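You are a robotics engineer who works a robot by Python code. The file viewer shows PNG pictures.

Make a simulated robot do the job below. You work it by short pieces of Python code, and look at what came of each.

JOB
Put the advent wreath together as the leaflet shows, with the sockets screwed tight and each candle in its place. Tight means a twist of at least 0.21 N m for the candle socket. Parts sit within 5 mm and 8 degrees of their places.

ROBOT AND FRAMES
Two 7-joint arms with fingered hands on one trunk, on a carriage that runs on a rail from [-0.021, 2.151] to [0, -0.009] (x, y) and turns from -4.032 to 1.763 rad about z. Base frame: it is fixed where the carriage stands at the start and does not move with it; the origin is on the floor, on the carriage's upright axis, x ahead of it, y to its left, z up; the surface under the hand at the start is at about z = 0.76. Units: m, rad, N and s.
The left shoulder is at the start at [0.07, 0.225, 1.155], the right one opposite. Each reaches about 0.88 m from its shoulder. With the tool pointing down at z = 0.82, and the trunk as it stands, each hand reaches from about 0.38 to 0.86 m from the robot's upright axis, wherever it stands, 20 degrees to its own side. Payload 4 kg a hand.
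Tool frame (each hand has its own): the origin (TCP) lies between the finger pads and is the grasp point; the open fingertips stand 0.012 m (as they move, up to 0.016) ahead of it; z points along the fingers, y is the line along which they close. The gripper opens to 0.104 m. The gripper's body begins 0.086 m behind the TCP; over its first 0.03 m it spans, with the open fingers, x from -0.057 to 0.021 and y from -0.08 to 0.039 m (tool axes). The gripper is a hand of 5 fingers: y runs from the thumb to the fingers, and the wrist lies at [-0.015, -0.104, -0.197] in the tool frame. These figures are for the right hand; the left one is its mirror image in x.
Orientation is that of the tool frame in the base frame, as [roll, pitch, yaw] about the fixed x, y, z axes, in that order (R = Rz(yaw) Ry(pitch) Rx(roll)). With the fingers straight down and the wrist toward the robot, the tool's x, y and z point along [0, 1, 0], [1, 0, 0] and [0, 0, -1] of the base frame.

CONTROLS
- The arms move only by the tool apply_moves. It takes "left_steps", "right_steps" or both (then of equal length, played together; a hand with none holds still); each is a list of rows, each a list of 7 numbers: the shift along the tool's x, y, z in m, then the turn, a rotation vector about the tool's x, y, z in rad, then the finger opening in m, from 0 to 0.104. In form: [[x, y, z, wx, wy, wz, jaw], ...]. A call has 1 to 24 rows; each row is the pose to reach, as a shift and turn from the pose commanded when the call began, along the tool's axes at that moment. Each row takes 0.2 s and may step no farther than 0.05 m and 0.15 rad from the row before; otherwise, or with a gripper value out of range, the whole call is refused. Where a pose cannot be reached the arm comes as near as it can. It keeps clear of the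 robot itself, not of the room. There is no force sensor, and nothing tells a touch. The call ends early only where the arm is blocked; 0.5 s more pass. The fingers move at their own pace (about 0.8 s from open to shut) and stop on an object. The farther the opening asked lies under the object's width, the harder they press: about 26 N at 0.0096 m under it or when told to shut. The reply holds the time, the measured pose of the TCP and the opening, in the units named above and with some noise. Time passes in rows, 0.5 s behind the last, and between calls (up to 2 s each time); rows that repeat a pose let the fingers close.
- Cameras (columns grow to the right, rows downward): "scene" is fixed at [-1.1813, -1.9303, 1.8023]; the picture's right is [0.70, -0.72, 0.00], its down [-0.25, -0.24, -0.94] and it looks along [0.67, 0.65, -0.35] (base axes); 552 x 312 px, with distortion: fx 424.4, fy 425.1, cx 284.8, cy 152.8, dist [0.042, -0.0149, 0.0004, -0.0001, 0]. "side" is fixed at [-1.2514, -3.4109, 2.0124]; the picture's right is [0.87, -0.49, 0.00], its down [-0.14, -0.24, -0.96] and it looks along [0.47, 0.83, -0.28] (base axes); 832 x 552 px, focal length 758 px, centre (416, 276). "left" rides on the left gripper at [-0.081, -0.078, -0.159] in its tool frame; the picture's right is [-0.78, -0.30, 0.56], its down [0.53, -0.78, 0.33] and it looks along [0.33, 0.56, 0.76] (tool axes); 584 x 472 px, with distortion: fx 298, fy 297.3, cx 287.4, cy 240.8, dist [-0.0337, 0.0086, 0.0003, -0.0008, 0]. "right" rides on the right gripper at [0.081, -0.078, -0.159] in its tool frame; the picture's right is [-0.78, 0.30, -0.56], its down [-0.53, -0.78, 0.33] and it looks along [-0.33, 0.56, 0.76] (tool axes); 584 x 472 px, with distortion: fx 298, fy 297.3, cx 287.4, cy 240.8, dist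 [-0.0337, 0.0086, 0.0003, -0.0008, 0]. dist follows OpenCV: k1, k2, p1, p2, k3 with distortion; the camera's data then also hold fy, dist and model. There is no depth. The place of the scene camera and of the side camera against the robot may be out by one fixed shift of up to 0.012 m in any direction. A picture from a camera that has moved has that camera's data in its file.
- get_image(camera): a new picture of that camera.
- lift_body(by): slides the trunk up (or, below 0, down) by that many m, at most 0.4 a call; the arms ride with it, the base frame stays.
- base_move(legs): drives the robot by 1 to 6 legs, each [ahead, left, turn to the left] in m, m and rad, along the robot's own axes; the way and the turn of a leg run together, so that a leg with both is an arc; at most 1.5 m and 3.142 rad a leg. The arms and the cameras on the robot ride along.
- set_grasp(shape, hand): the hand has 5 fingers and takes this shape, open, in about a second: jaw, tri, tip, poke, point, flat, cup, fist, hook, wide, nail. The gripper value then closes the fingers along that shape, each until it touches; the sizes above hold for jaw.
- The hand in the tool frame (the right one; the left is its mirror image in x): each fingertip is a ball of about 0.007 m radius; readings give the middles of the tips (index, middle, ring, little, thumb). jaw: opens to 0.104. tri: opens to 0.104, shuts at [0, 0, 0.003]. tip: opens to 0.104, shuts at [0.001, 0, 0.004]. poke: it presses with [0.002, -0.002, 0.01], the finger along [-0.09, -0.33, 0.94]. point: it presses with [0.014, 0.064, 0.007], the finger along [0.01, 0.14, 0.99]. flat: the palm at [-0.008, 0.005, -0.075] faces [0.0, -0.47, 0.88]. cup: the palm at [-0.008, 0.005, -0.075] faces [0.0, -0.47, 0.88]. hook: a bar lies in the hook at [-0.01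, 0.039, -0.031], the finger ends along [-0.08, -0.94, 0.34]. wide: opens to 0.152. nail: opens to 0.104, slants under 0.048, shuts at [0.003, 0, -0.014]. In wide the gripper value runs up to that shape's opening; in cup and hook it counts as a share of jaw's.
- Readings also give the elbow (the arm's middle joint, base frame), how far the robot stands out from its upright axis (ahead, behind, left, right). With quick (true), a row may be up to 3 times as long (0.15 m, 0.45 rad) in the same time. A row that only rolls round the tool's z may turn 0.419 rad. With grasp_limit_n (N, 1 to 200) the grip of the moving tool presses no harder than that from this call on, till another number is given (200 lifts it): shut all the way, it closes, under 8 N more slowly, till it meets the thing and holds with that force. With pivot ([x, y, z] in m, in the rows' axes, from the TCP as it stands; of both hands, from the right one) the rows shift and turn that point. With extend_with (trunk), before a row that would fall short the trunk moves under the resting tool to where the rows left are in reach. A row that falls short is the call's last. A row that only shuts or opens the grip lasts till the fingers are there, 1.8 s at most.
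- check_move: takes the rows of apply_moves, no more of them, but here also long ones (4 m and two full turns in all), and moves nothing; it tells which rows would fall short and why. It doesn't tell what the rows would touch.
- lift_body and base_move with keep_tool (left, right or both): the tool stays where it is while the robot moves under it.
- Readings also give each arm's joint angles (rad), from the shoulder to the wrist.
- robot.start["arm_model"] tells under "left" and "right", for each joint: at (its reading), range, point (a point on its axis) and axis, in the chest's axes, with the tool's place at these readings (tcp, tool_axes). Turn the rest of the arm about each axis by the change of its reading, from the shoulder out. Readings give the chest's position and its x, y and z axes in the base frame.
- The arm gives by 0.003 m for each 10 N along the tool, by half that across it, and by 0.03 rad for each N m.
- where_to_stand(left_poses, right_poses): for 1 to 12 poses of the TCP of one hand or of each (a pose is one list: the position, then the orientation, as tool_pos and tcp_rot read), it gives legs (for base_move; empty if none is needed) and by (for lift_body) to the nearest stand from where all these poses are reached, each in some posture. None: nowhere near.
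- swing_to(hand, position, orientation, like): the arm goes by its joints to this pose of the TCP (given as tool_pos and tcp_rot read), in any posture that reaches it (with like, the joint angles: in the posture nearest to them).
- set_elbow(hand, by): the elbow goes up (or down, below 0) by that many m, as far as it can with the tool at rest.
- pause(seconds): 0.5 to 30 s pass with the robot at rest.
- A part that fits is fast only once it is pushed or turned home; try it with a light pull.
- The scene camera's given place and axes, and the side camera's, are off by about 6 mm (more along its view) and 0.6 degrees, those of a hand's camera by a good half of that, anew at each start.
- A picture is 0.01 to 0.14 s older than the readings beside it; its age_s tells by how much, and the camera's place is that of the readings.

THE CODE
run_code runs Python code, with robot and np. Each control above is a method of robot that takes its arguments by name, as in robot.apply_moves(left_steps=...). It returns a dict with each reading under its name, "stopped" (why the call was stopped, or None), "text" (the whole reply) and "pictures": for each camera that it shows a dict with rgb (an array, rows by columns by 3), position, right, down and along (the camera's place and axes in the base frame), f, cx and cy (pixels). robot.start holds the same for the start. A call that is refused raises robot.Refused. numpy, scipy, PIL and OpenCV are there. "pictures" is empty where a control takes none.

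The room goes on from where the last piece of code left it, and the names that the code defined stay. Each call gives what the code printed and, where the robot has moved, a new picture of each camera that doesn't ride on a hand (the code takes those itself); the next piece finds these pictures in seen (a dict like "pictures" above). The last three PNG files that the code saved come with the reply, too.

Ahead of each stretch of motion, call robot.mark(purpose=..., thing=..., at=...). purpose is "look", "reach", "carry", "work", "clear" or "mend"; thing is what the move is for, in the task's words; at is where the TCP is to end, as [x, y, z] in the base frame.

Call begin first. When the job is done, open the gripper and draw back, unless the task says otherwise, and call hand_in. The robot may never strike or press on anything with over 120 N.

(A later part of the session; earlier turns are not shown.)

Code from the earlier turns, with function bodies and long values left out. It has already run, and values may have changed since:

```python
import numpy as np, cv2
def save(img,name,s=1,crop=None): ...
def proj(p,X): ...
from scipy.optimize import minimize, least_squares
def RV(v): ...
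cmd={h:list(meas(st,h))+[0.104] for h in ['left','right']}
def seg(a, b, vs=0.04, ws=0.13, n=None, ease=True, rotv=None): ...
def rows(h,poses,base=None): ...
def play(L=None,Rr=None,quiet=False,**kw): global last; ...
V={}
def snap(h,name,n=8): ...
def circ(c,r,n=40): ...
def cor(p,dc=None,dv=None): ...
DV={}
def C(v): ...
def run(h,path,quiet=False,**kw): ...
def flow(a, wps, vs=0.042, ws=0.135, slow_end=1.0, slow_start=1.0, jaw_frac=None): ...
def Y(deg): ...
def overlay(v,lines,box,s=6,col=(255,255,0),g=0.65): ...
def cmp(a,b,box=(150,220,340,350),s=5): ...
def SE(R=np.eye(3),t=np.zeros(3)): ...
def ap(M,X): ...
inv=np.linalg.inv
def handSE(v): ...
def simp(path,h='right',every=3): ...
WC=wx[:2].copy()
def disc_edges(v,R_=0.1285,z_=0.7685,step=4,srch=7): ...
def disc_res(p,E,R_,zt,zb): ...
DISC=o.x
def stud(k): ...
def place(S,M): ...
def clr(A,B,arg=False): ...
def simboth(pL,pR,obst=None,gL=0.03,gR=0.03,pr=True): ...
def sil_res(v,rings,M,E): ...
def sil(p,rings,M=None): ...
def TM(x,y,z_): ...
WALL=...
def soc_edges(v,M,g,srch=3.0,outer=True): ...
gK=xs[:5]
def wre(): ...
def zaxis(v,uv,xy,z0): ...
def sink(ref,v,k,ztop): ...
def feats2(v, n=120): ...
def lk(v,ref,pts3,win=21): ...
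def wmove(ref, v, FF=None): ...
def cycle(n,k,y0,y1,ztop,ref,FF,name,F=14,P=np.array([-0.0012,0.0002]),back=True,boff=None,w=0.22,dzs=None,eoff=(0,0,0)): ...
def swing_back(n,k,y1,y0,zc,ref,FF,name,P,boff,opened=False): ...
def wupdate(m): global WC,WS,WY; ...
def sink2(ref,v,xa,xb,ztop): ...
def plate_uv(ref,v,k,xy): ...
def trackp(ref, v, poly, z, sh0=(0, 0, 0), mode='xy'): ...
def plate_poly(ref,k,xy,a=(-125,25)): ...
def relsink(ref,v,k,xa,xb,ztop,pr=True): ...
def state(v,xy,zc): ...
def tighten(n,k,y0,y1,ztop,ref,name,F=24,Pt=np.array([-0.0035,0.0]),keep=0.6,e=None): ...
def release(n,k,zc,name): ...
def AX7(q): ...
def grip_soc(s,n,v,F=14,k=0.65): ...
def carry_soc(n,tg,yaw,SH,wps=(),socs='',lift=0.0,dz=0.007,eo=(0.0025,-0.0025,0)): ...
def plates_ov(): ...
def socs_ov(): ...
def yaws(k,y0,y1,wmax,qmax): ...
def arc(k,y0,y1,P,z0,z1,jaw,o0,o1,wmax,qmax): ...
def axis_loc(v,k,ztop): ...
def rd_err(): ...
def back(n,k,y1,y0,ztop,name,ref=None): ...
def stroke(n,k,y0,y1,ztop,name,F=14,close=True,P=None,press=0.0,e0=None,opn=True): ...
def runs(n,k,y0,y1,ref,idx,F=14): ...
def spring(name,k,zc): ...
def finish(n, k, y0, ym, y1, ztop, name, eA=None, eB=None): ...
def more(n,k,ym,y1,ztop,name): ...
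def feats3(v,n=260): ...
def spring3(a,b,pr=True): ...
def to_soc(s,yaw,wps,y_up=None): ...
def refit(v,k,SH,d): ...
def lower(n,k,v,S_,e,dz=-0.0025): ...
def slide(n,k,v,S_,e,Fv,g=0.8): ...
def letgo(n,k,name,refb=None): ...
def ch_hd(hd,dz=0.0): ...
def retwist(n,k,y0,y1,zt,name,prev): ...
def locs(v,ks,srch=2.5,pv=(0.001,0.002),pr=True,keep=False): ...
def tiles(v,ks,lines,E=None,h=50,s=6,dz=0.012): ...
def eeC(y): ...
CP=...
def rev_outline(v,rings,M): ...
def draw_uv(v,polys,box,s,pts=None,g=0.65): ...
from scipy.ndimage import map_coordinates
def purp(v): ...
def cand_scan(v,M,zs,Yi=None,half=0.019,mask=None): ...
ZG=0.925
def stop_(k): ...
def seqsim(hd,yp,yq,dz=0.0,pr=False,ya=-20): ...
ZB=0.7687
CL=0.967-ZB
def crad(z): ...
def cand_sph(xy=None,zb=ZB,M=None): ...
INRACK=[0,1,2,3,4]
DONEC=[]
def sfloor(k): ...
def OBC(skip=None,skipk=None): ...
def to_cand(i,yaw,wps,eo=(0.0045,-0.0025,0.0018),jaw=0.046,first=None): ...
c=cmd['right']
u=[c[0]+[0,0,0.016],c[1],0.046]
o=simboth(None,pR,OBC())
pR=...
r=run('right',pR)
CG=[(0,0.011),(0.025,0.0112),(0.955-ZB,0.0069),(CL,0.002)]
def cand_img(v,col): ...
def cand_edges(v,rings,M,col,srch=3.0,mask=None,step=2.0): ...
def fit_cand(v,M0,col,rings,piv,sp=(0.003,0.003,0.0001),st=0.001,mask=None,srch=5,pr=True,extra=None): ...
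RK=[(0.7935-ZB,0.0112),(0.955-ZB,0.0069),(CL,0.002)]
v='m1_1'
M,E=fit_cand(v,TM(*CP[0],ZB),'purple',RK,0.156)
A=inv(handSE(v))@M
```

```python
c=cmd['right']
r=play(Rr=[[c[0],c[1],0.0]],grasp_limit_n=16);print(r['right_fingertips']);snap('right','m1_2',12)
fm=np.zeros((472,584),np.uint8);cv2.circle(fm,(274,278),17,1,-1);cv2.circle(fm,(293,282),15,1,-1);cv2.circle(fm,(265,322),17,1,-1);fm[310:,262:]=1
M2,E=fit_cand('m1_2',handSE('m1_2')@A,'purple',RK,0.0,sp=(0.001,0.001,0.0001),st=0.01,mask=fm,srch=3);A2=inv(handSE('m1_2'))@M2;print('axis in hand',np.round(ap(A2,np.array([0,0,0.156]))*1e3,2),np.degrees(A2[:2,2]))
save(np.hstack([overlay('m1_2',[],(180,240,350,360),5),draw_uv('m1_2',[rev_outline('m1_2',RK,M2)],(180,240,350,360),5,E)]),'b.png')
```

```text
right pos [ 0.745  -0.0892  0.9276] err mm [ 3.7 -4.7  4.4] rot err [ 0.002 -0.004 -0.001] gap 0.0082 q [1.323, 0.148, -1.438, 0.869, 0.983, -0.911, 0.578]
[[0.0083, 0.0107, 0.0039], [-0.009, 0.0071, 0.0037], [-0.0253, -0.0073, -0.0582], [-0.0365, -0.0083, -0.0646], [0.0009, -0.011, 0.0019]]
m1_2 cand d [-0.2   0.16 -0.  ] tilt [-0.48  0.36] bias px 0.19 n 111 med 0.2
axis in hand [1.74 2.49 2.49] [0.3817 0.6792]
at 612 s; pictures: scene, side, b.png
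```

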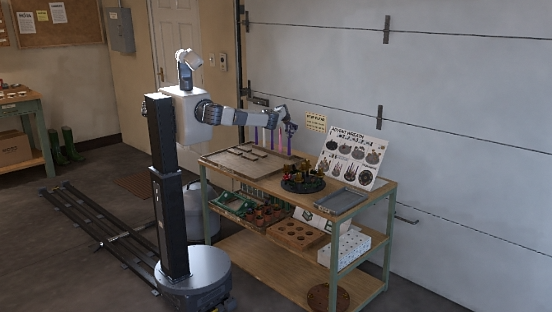

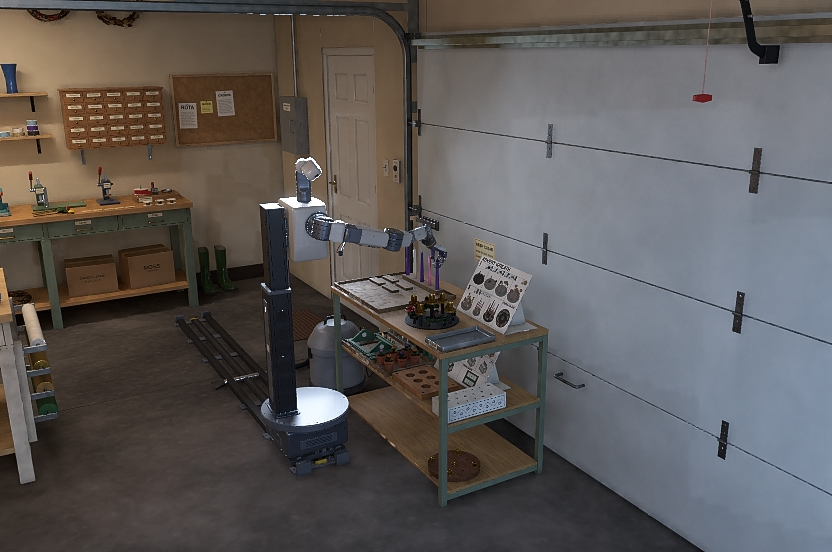

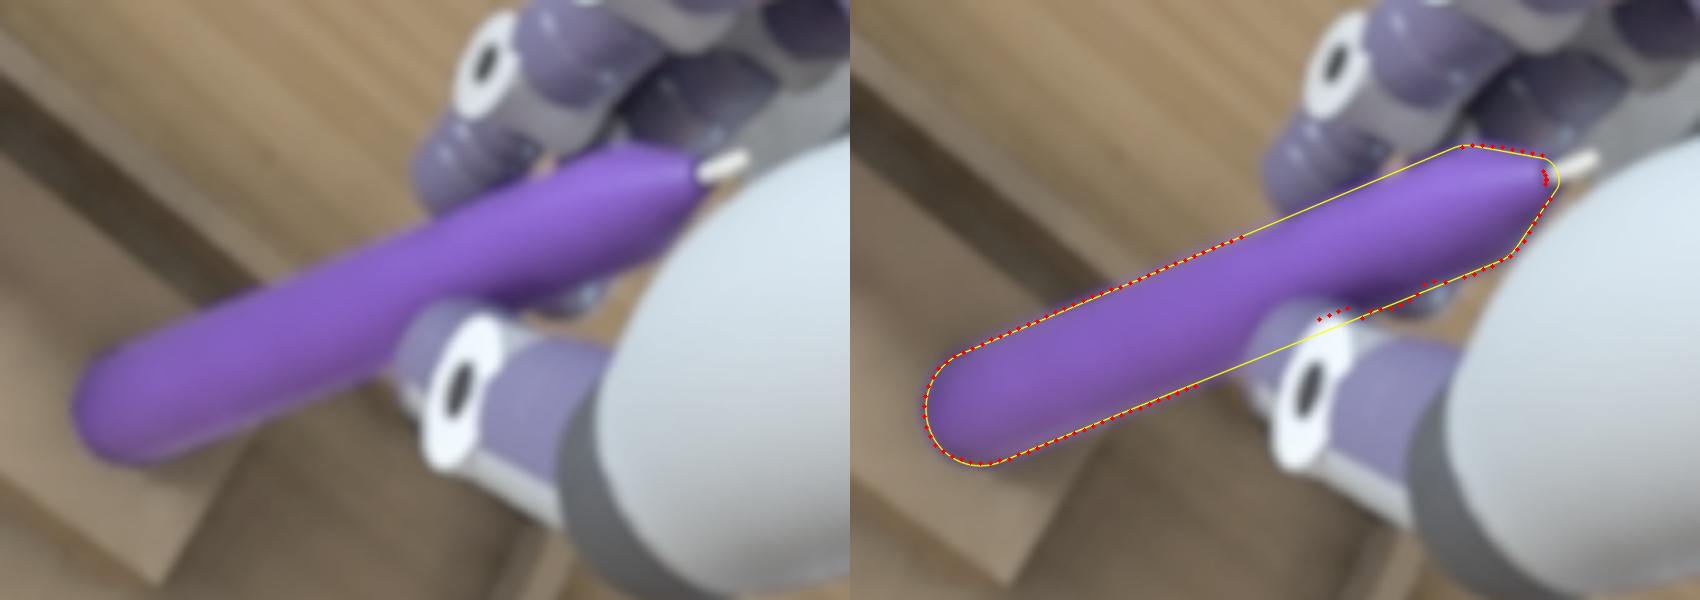

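```python
c=cmd['right'];up=[c[0]+[0,0,0.04],c[1],0.0]
robot.mark(purpose='carry',thing='purple candle to the far-right socket',at=[0.563,-0.511,1.005])
r=play(Rr=seg(c,up,n=5));print(r['right_fingertips']);snap('right','m1_3',12)
save(cmp('m1_2','m1_3',(170,240,350,370),5),'c.png')
```

```text
right pos [ 0.7434 -0.0877  0.9659] err mm [ 2.1 -3.2  2.7] rot err [ 0.001 -0.005  0.001] gap 0.0047 q [1.372, 0.171, -1.41, 0.93, 0.997, -0.986, 0.583]
[[0.0098, 0.0129, 0.0037], [-0.0091, 0.004, 0.003], [-0.0258, -0.0058, -0.0661], [-0.0376, -0.0049, -0.0709], [-0.0005, -0.0102, 0.0024]]
at 613 s; pictures: scene, side, c.png
```

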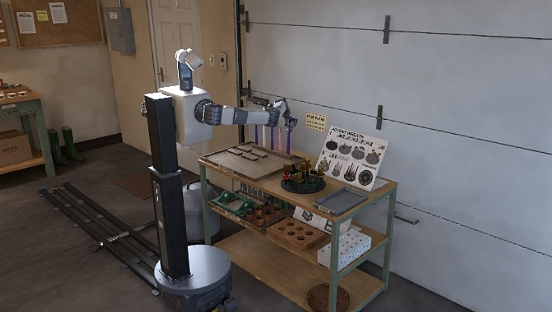

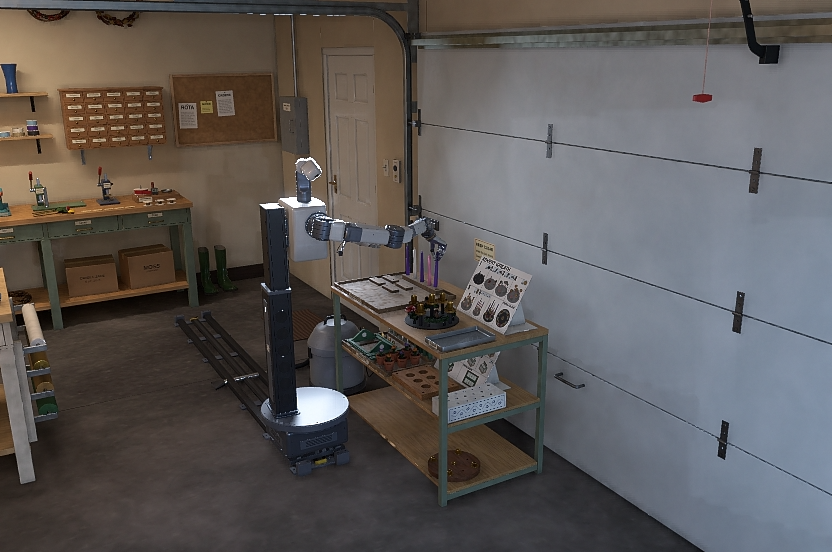

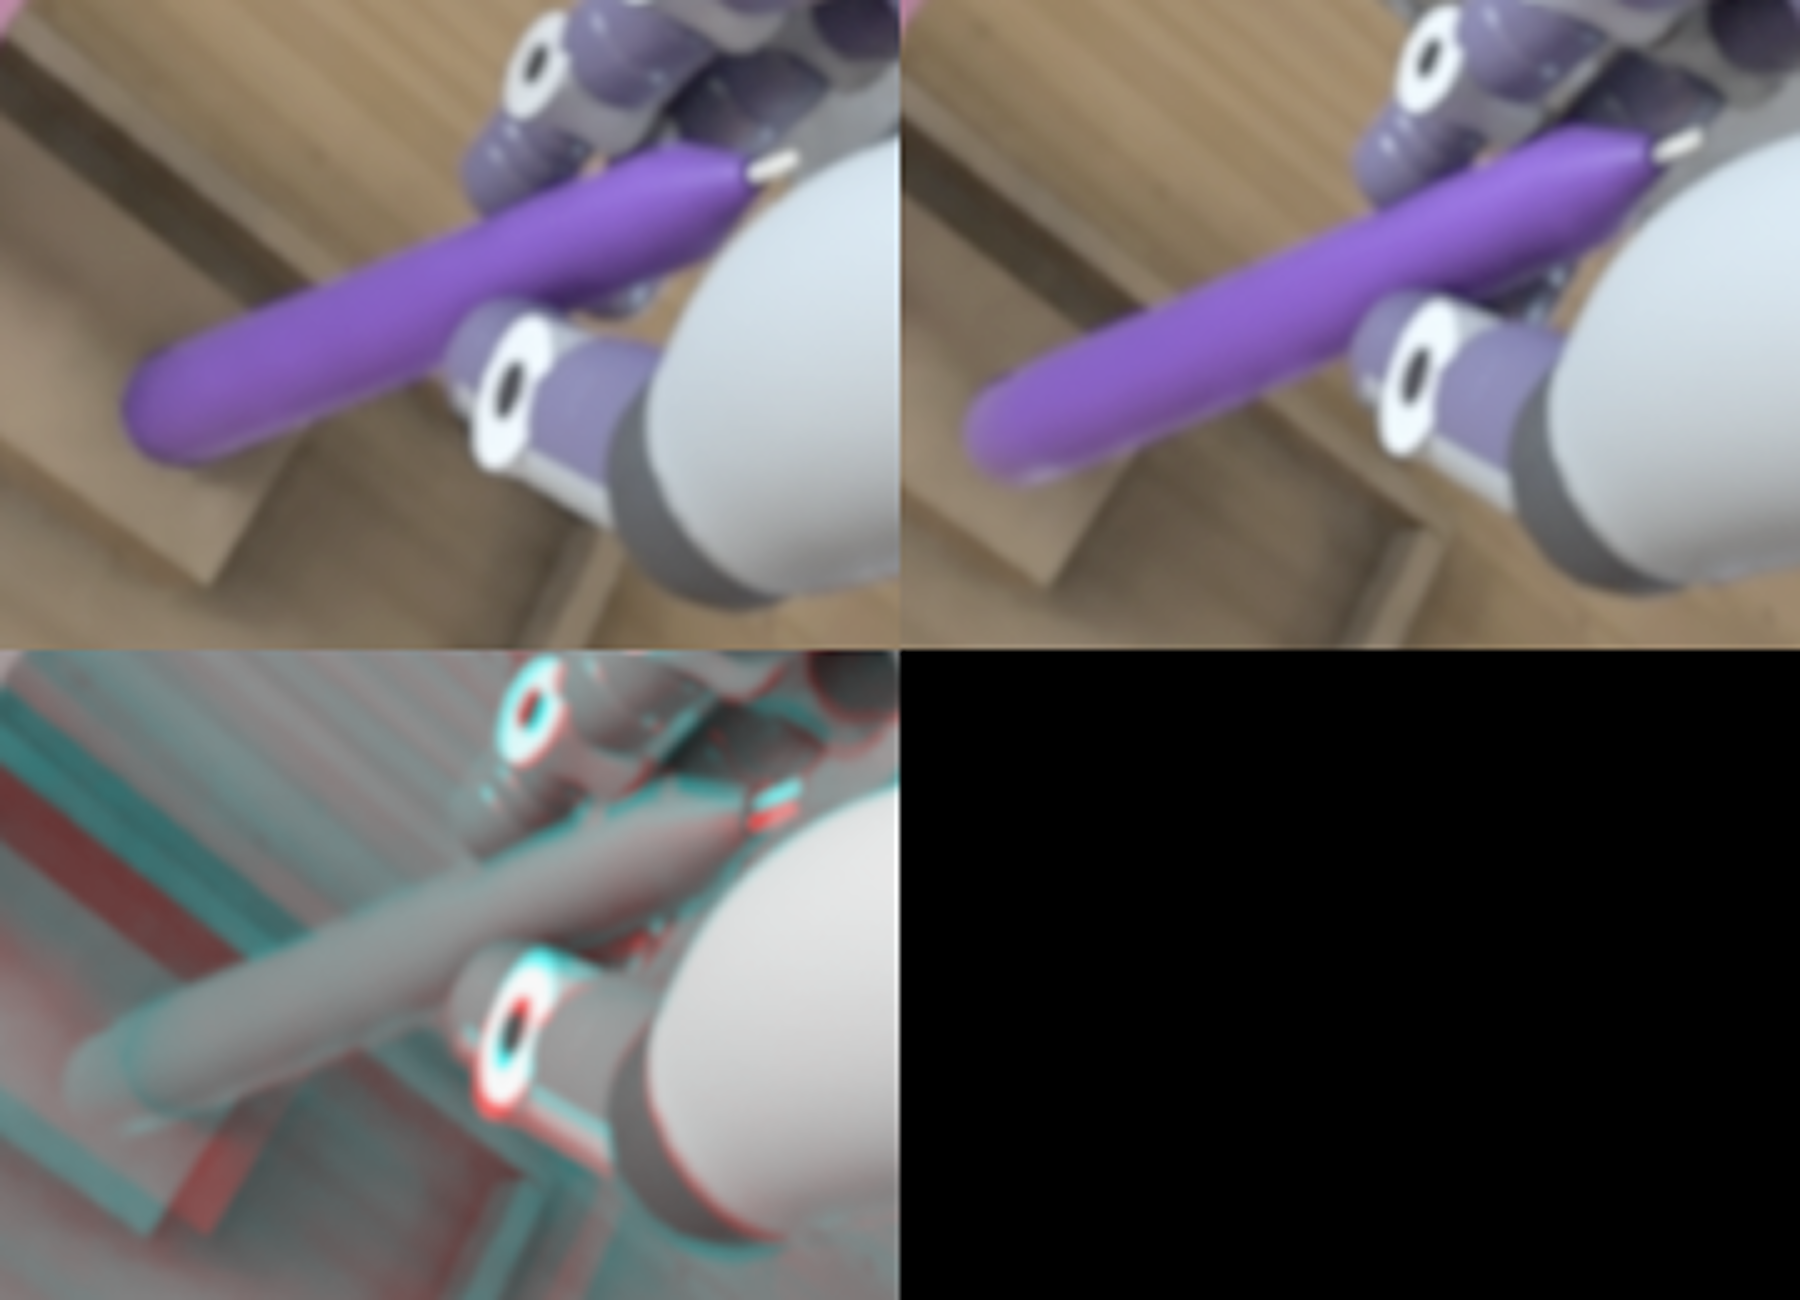

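```python
fm=np.zeros((472,584),np.uint8);cv2.circle(fm,(274,276),16,1,-1);cv2.circle(fm,(289,272),9,1,-1);cv2.circle(fm,(272,312),18,1,-1);cv2.circle(fm,(292,299),13,1,-1);fm[310:,262:]=1;cv2.circle(fm,(323,270),4,1,-1)
v='m1_3'
for zf in (0.0,0.003,0.006,0.01):
    rg=[(zf,0.011),(0.025,0.0112),(0.955-ZB,0.0069),(CL,0.002)]
    M3,E=fit_cand(v,handSE(v)@A2,'purple',rg,0.156,sp=(0.003,0.003,0.0005),st=0.03,mask=fm,srch=4.5);A3=inv(handSE(v))@M3
    print(zf,'grip pt',np.round(ap(A3,np.array([0,0,0.156]))*1e3,2),'foot',np.round(ap(A3,np.array([0,0,zf]))*1e3,2),'tilt in hand',np.round(np.degrees(A3[:2,2]),2),'world',np.round(np.degrees(M3[:2,2]),2),'rms',np.round(np.sqrt(np.mean(np.clip(sil_res(v,rg,M3,E)-0.19,-1,1)**2)),3))
    if zf==0.0: im=draw_uv(v,[rev_outline(v,rg,M3)],(170,240,350,360),10,E)
save(im,'b.png')
for n_ in ('side','scene'):
    p=seen[n_];u=proj(p,np.array([0.745,-0.088,0.88]))[0];print(n_,u)
snap('right','m1_3b',8);print(np.abs(V['m1_3b']['rgb'].astype(float)-V['m1_3']['rgb'])[240:360,170:350].mean())
```

```text
m1_3 cand d [1.21 0.85 0.07] tilt [0.63 1.79] bias px 0.18 n 111 med 0.19
0.0 grip pt [2.37 3.83 2.43] foot [  3.88  -2.53 158.3 ] tilt in hand [-0.55  2.33] world [ 1.98 -0.1 ] rms 0.325
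m1_3 cand d [1.09 0.93 0.09] tilt [0.8  2.09] bias px 0.15 n 112 med 0.19
0.003 grip pt [2.46 3.73 2.42] foot [  4.53  -3.19 155.25] tilt in hand [-0.77  2.59] world [ 2.27 -0.27] rms 0.327
m1_3 cand d [0.99 0.99 0.1 ] tilt [0.99 2.38] bias px 0.14 n 112 med 0.19
0.006 grip pt [2.54 3.63 2.41] foot [  5.18  -3.83 152.2 ] tilt in hand [-1.01  2.85] world [ 2.57 -0.46] rms 0.332
m1_3 cand d [0.82 1.09 0.12] tilt [1.25 2.81] bias px 0.10 n 112 med 0.22
0.01 grip pt [2.66 3.49 2.39] foot [  6.07  -4.72 148.12] tilt in hand [-1.34  3.22] world [ 2.99 -0.71] rms 0.366
side [433.1361 276.8986]
scene [287.5483 144.0463]
1.3990740740740741
at 613 s; pictures: b.png
```

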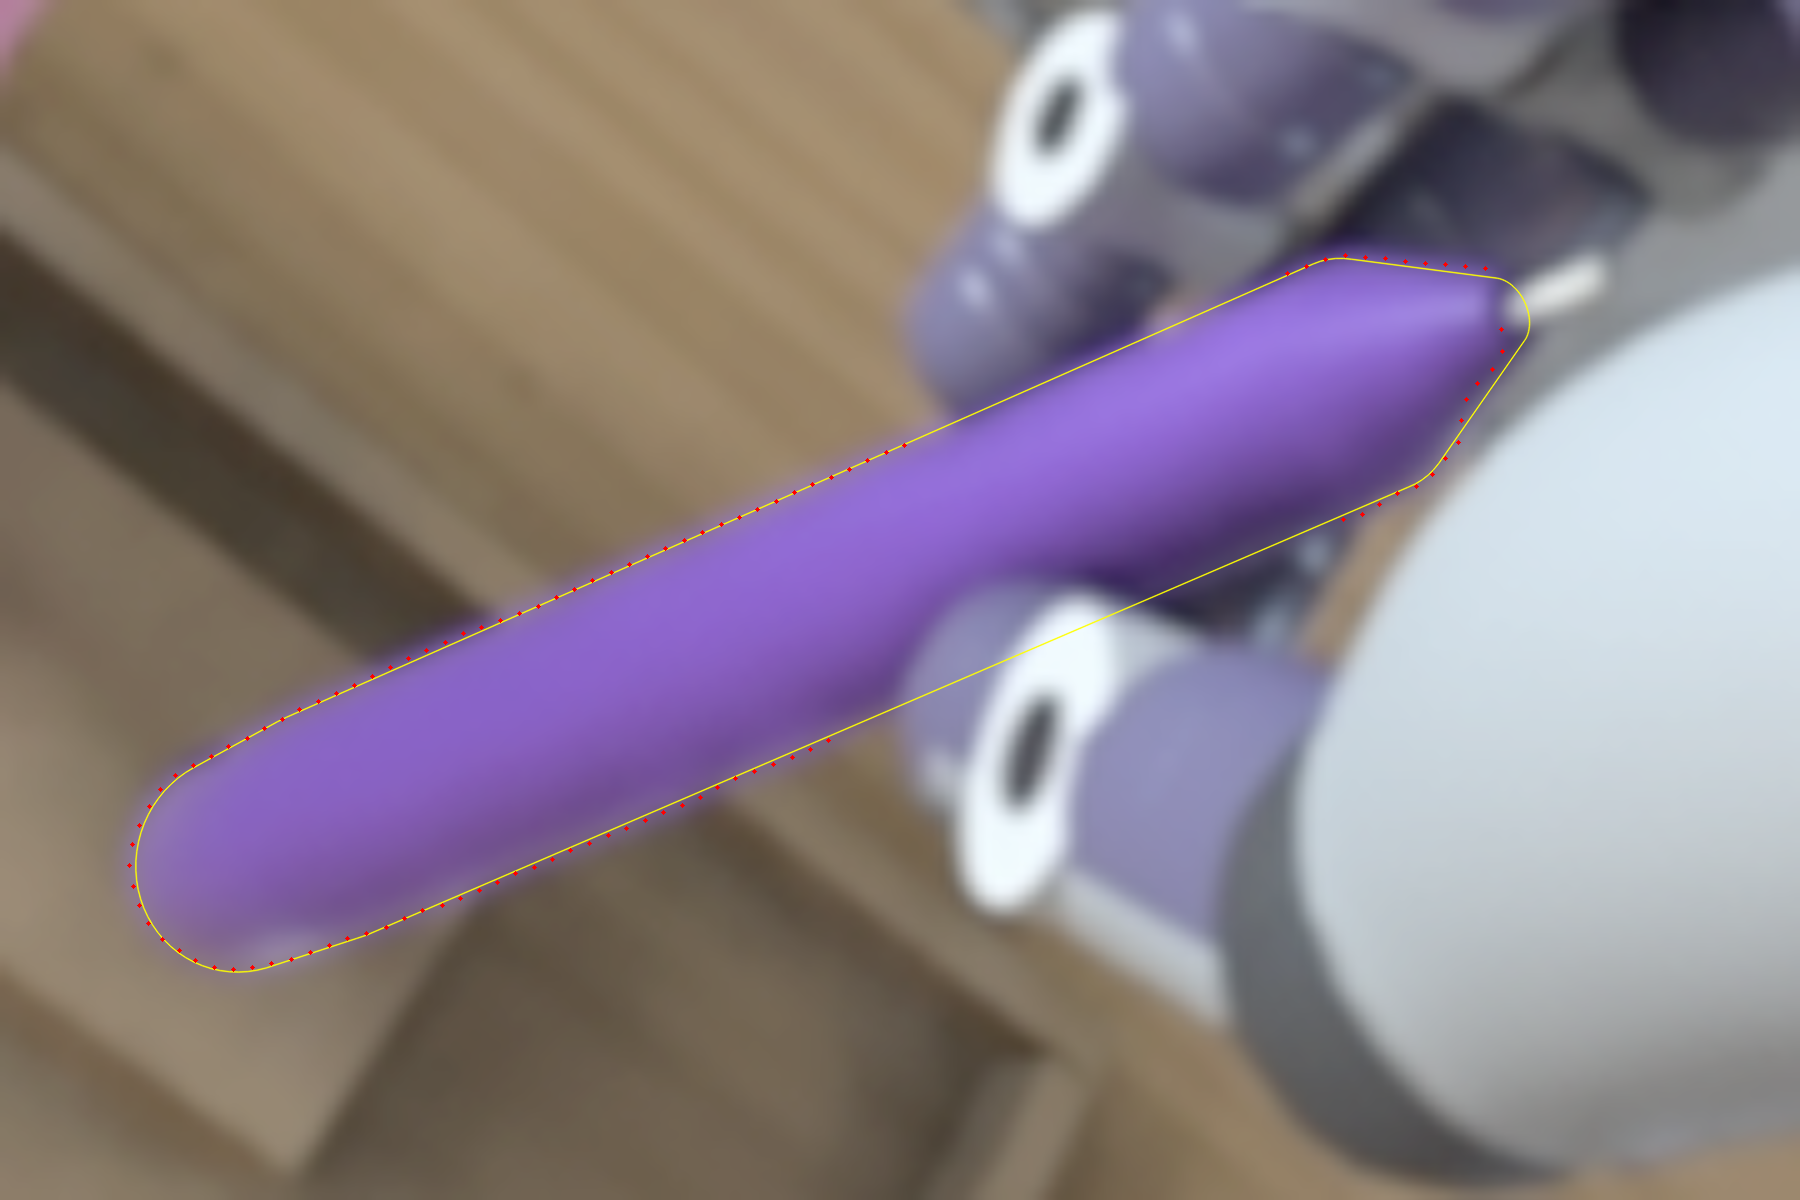

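```python
CGf=[(0.0,0.011),(0.025,0.0112),(0.955-ZB,0.0069),(CL,0.002)]
M3,E=fit_cand('m1_3',handSE('m1_3')@A2,'purple',CGf,0.156,sp=(0.003,0.003,0.0005),st=0.03,mask=fm,srch=4.5);A3=inv(handSE('m1_3'))@M3
def upright(R0,A):
    a=R0@A[:3,2];w=np.cross(a,[0,0,1.0]);return RV(w/max(np.linalg.norm(w),1e-9)*np.arcsin(min(1,np.linalg.norm(w))))@R0
def cand_pose(k,yaw,dz,A):
    R=upright(Y(yaw),A);return [np.r_[stud(k)[:2],stop_(k)+dz]-R@A[:3,3],R,0.0]
CS=cand_sph(M=np.eye(4))
def carry_path(i,k,yaw,A,wps,dz=0.009,eo=(0.003,-0.003,0.002),pre=None,vs=0.036):
    c=pre[-1] if pre else cmd['right'];h1=cand_pose(k,yaw,dz,A);h1[0]=h1[0]-np.array(eo);h0=[h1[0]+[0.001,0.004,0.026],h1[1],0.0];h05=[h1[0]+[0,0,0.006],h1[1],0.0]
    pR=(pre or [])+flow(c,list(wps)+[h0,h05],vs=vs)+seg(h05,h1,n=2,ease=False)
    ob=OBC(skip=i);o=simboth(None,pR,ob);cl=np.array([round(clr(place(CS,SE(s[1],s[0]+np.array(eo))@A),ob),3) for s in pR]);print('candle clr',cl);return pR,o,cl
c=cmd['right']
pR,o,cl=carry_path(0,'FR',0,A3,[[c[0]+[-0.01,-0.02,0.03],c[1],0.0],[[0.67,-0.27,1.055],Y(6),0.0],[[0.60,-0.42,1.068],Y(2),0.0]]);_=simp(pR,every=4)
```

```text
m1_3 cand d [1.21 0.85 0.07] tilt [0.63 1.79] bias px 0.18 n 111 med 0.19
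rows 18 arm-arm 0.316 (row 0) obst L 0.128 R 0.059 (row 0) ik err [0.0001 0.0002] marg [0.48 0.6 ] 
 qL [-0.22  1.2  -0.17  2.03 -0.18 -0.34 -0.04] qR [ 1.31  1.3  -1.27  1.59  1.35 -0.95  0.22] elbows [0.11 0.53 1.11] [ 0.13 -0.56  1.21]
candle clr [0.062 0.085 0.075 0.073 0.083 0.101 0.11  0.082 0.056 0.038 0.037 0.051 0.062 0.04  0.021 0.011 0.008 0.005]
0 [ 1.38  0.2  -1.41  0.98  1.   -1.01  0.6 ] [ 0.38 -0.31  1.18] 0.0000 m 0.60
4 [ 1.43  0.54 -1.36  1.33  1.07 -1.13  0.61] [ 0.33 -0.42  1.2 ] 0.0000 m 0.88
8 [ 1.43  0.86 -1.3   1.52  1.17 -1.15  0.51] [ 0.26 -0.5   1.21] 0.0000 m 0.86
12 [ 1.39  1.17 -1.26  1.59  1.3  -1.09  0.33] [ 0.17 -0.55  1.22] 0.0000 m 0.92
16 [ 1.32  1.3  -1.27  1.59  1.35 -0.96  0.22] [ 0.13 -0.56  1.22] 0.0000 m 0.92
17 [ 1.31  1.3  -1.27  1.59  1.35 -0.95  0.22] [ 0.13 -0.56  1.21] 0.0000 m 0.92
at 613 s; pictures: none, as the robot has not moved
```

```python
r=run('right',pR);v='m1_4';snap('right',v,14);print(r['right_fingertips'])
save(overlay(v,plates_ov()+socs_ov()+[circ([*WC,0.766],0.1327,80)],(0,0,584,472),2),'a.png')
save(cmp('m1_3',v,(150,240,350,370),4),'c.png')
save(np.hstack([overlay(v,[],(160,280,250,370),10),draw_uv(v,[rev_outline(v,CGf,handSE(v)@A3)]+[proj(C(v),L) for L in socs_ov()+plates_ov()],(160,280,250,370),10)]),'b.png')
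```

```text
right pos [ 0.5603 -0.5144  1.0388] err mm [ 4.3 -3.9  2.5] rot err [0.004 0.002 0.005] gap 0.0056 q [1.337, 1.288, -1.283, 1.56, 1.374, -0.958, 0.199]
[[0.009, 0.0134, 0.0043], [-0.0091, 0.004, 0.003], [-0.0258, -0.0058, -0.0661], [-0.0376, -0.0049, -0.0709], [0.0009, -0.0101, 0.0021]]
at 617 s; pictures: scene, side, a.png, c.png, b.png
```

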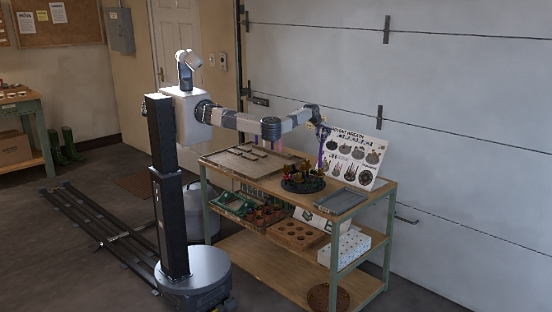

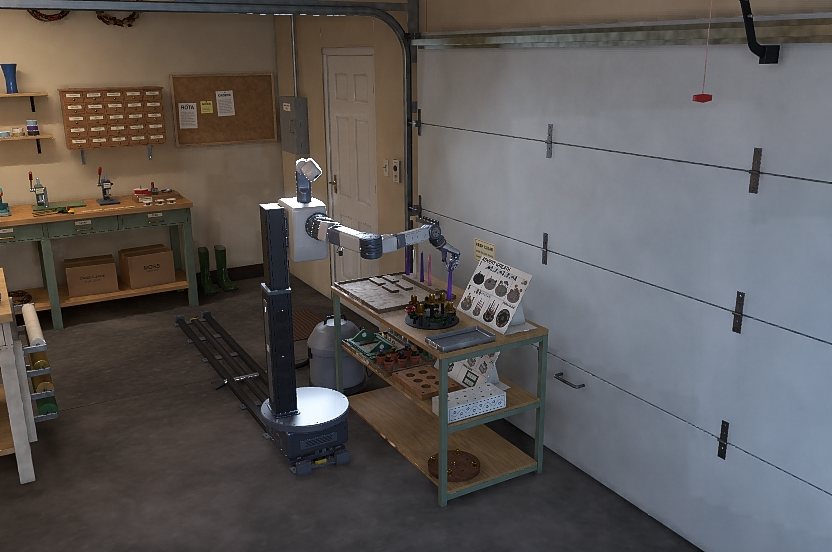

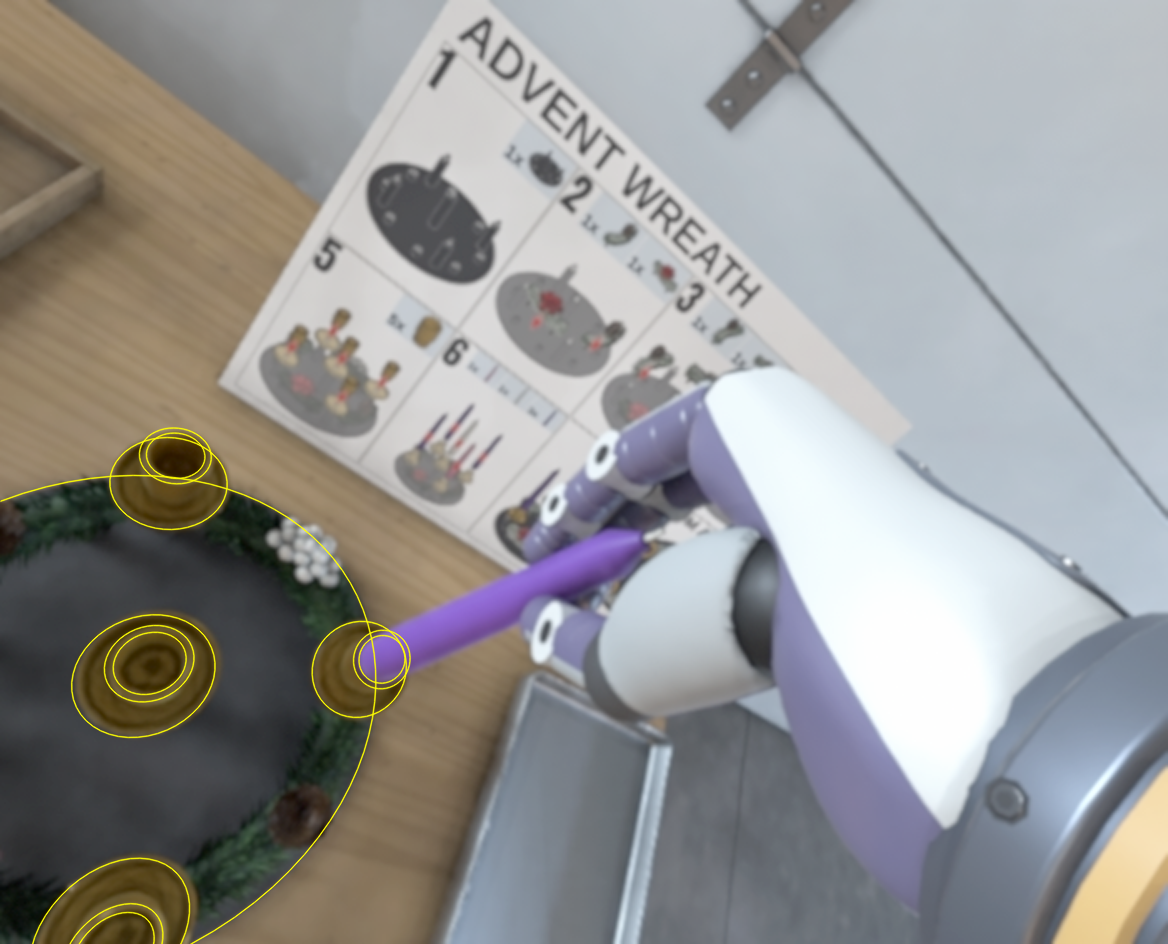

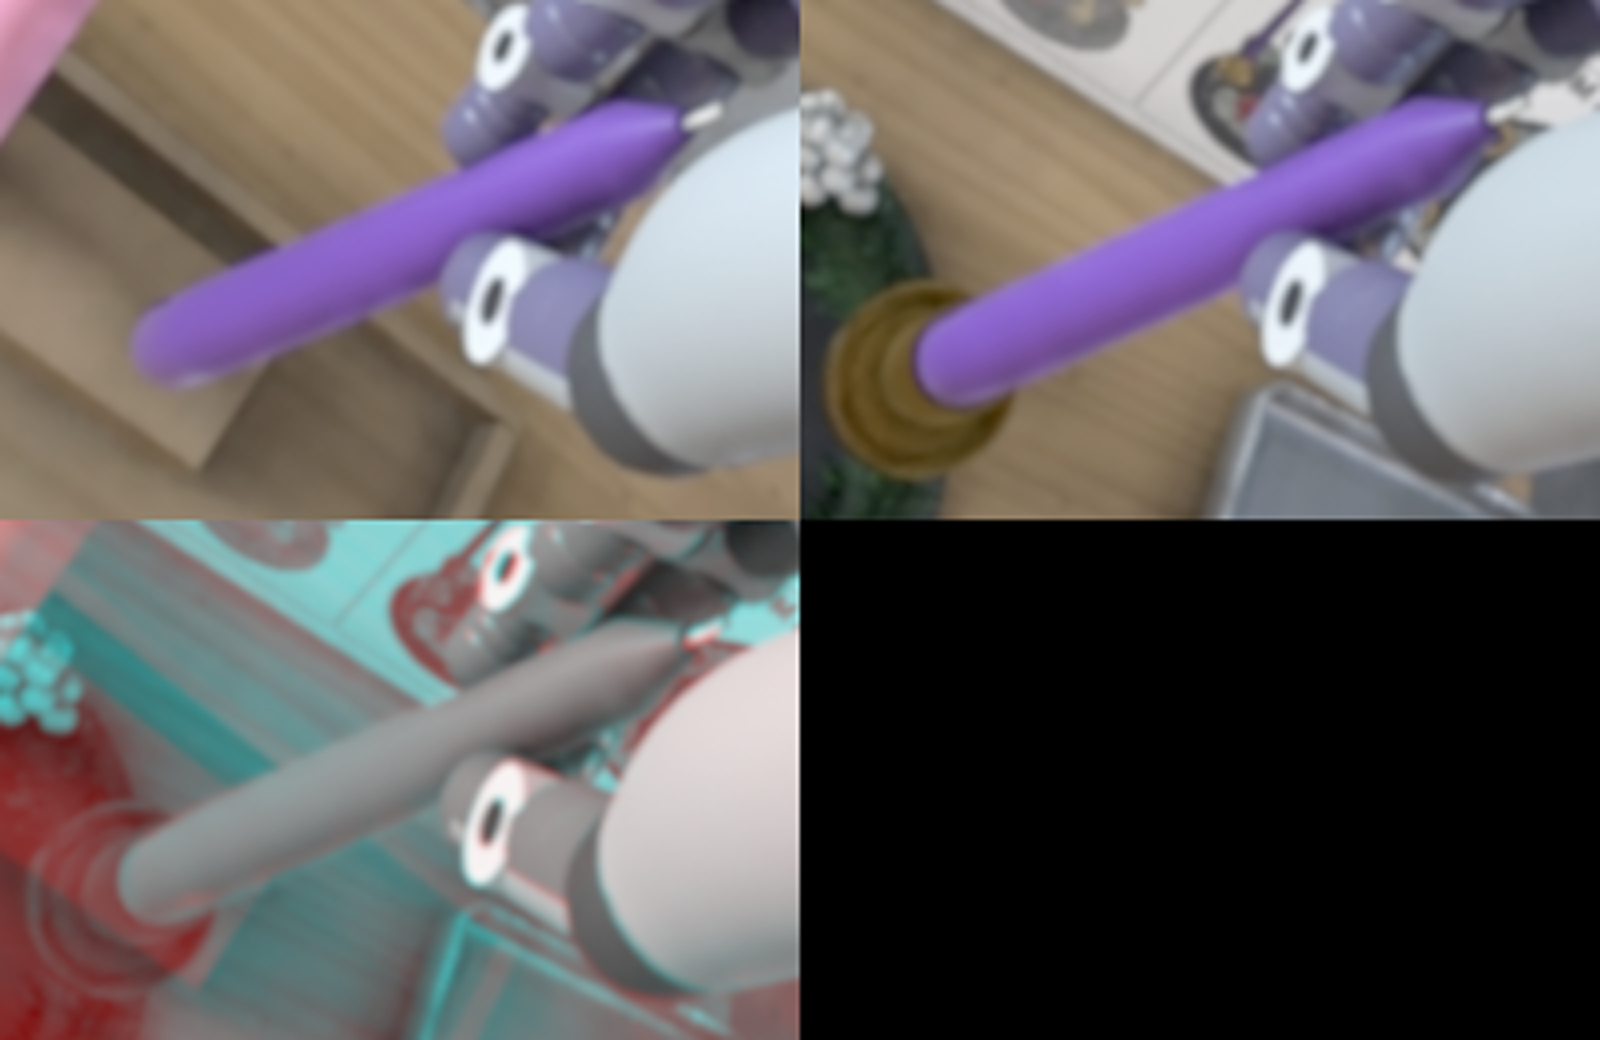

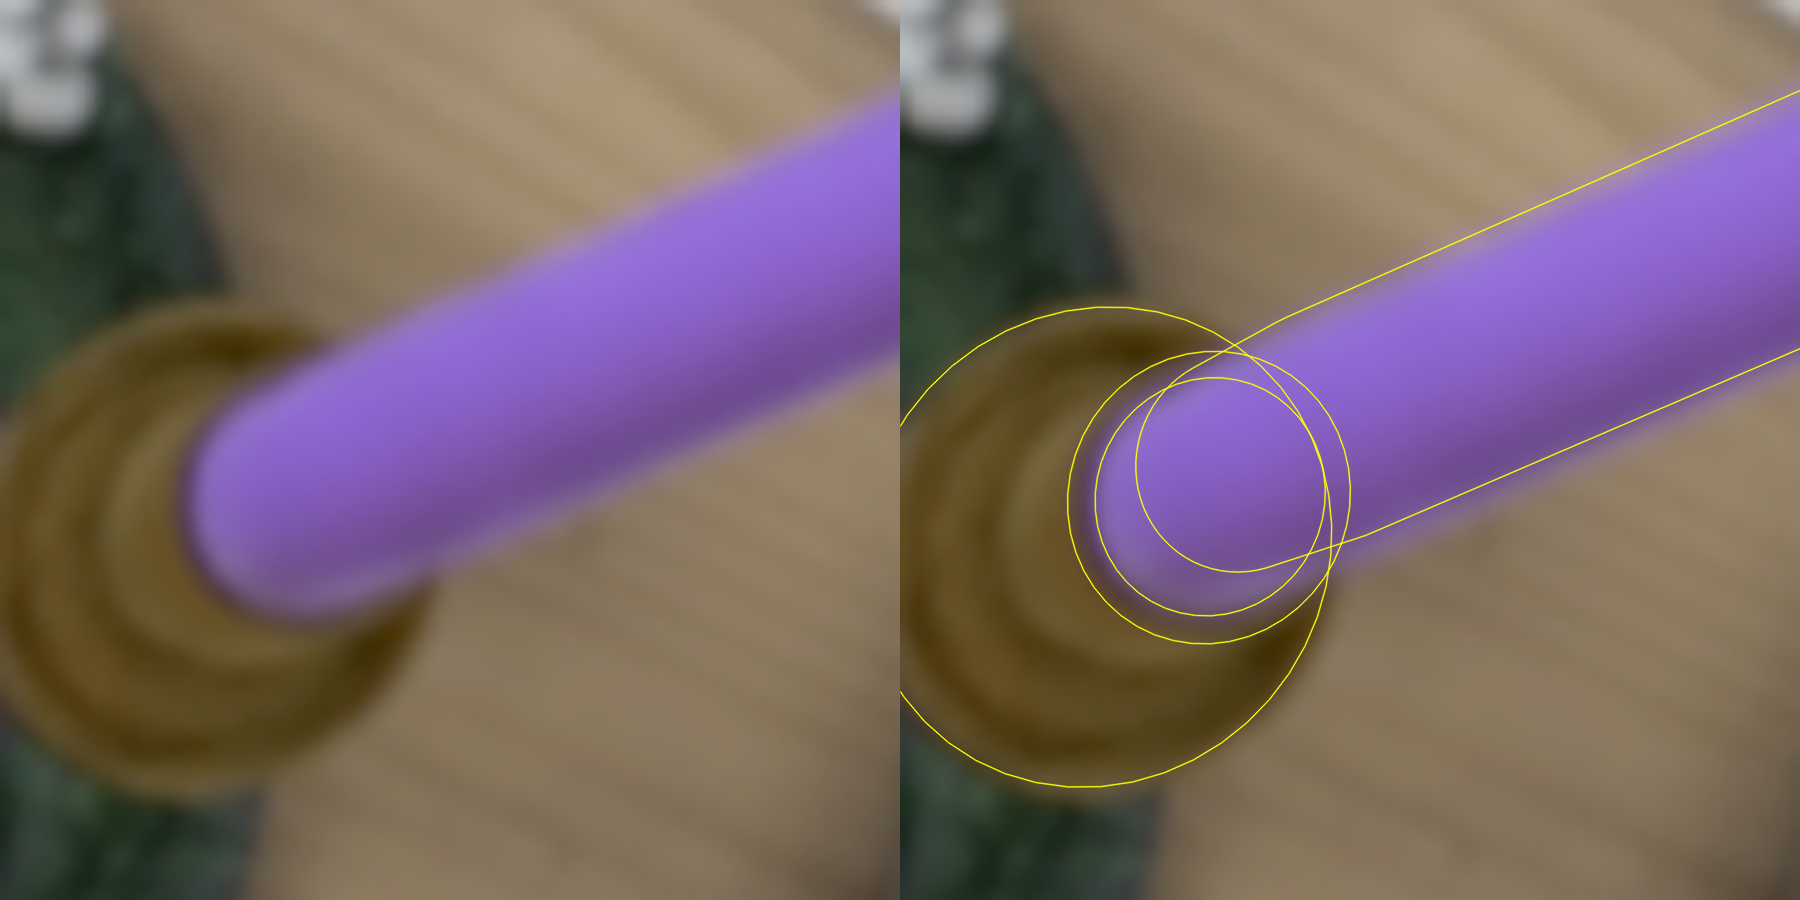

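```python
def loc_all(v,ks,pr=True,se=0.9):
    DV.pop(v,None);Ms={k:TM(*stud(k)[:2],stud(k)[2]-0.0099) for k in ks};d=np.zeros(6)
    for it in range(2):
        E={}
        for k in ks:
            try:
                I=soc_edges(v,Ms[k],gK,srch=2.5 if it==0 else 1.6,outer=False)[1]
                I=np.array([e for e in I if 2<e[0]<581 and 2<e[1]<469]).reshape(-1,2)
                if len(I)>3: E[k]=I
            except Exception as ex: pass
        D_=disc_edges(v,DISC[0],DISC[1])
        def f(d):
            DV[v]=d;p=cor(V[v],dv=d);return np.r_[np.concatenate([sil_res(v,[(gK[3],gK[4])],Ms[k],E[k]) for k in E]+[[]])/se,(disc_res(p,D_,*DISC)/1.5 if len(D_) else []),d/np.array([0.001]*3+[0.0025]*3)]
        o=least_squares(f,d,x_scale=1e-3,loss='cauchy',f_scale=1.0,max_nfev=25);d=o.x;DV[v]=d
    if pr: print(v,'dv',np.round(d*1e3,2),{k:(len(E[k]),round(float(np.median(np.abs(sil_res(v,[(gK[3],gK[4])],Ms[k],E[k])))),2)) for k in E},'disc',len(D_))
    return E
v='m1_4';E0=loc_all(v,['FL','C','NR'])
M4,E=fit_cand(v,handSE(v)@A3,'purple',CGf,0.156,sp=(0.001,0.001,0.0005),st=0.05,mask=fm,srch=7);A4=inv(handSE(v))@M4
def crep(k,M,A): 
    e=M[:3,3]-np.r_[stud(k)[:2],stop_(k)];print('grip pt',np.round(ap(A,np.array([0,0,0.156]))*1e3,2),'tilt in hand',np.round(np.degrees(A[:2,2]),2),'| world tilt',np.round(np.degrees(M[:2,2]),2),'foot from mouth',np.round(e*1e3,2));return e
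e=crep('FR',M4,A4)
save(tiles(v,['FL','C','FR'],plates_ov()+socs_ov(),E0,h=33,s=9,dz=0.015),'a.png')
save(draw_uv(v,[rev_outline(v,CGf,M4)]+[proj(C(v),L) for L in socs_ov()+plates_ov()],(150,250,350,370),9,E),'b.png')
```

```text
m1_4 dv [ 0.17  0.71 -1.58  0.48 -1.3   1.03] {'FL': (25, 0.24), 'C': (21, 0.21)} disc 25
m1_4 cand d [ 0.37 -0.48  0.11] tilt [0.64 2.23] bias px 0.22 n 119 med 0.08
grip pt [1.82 4.11 2.34] tilt in hand [-1.58  4.42] | world tilt [ 2.11 -1.29] foot from mouth [-4.68  3.41  9.22]
at 617 s; pictures: a.png, b.png
```

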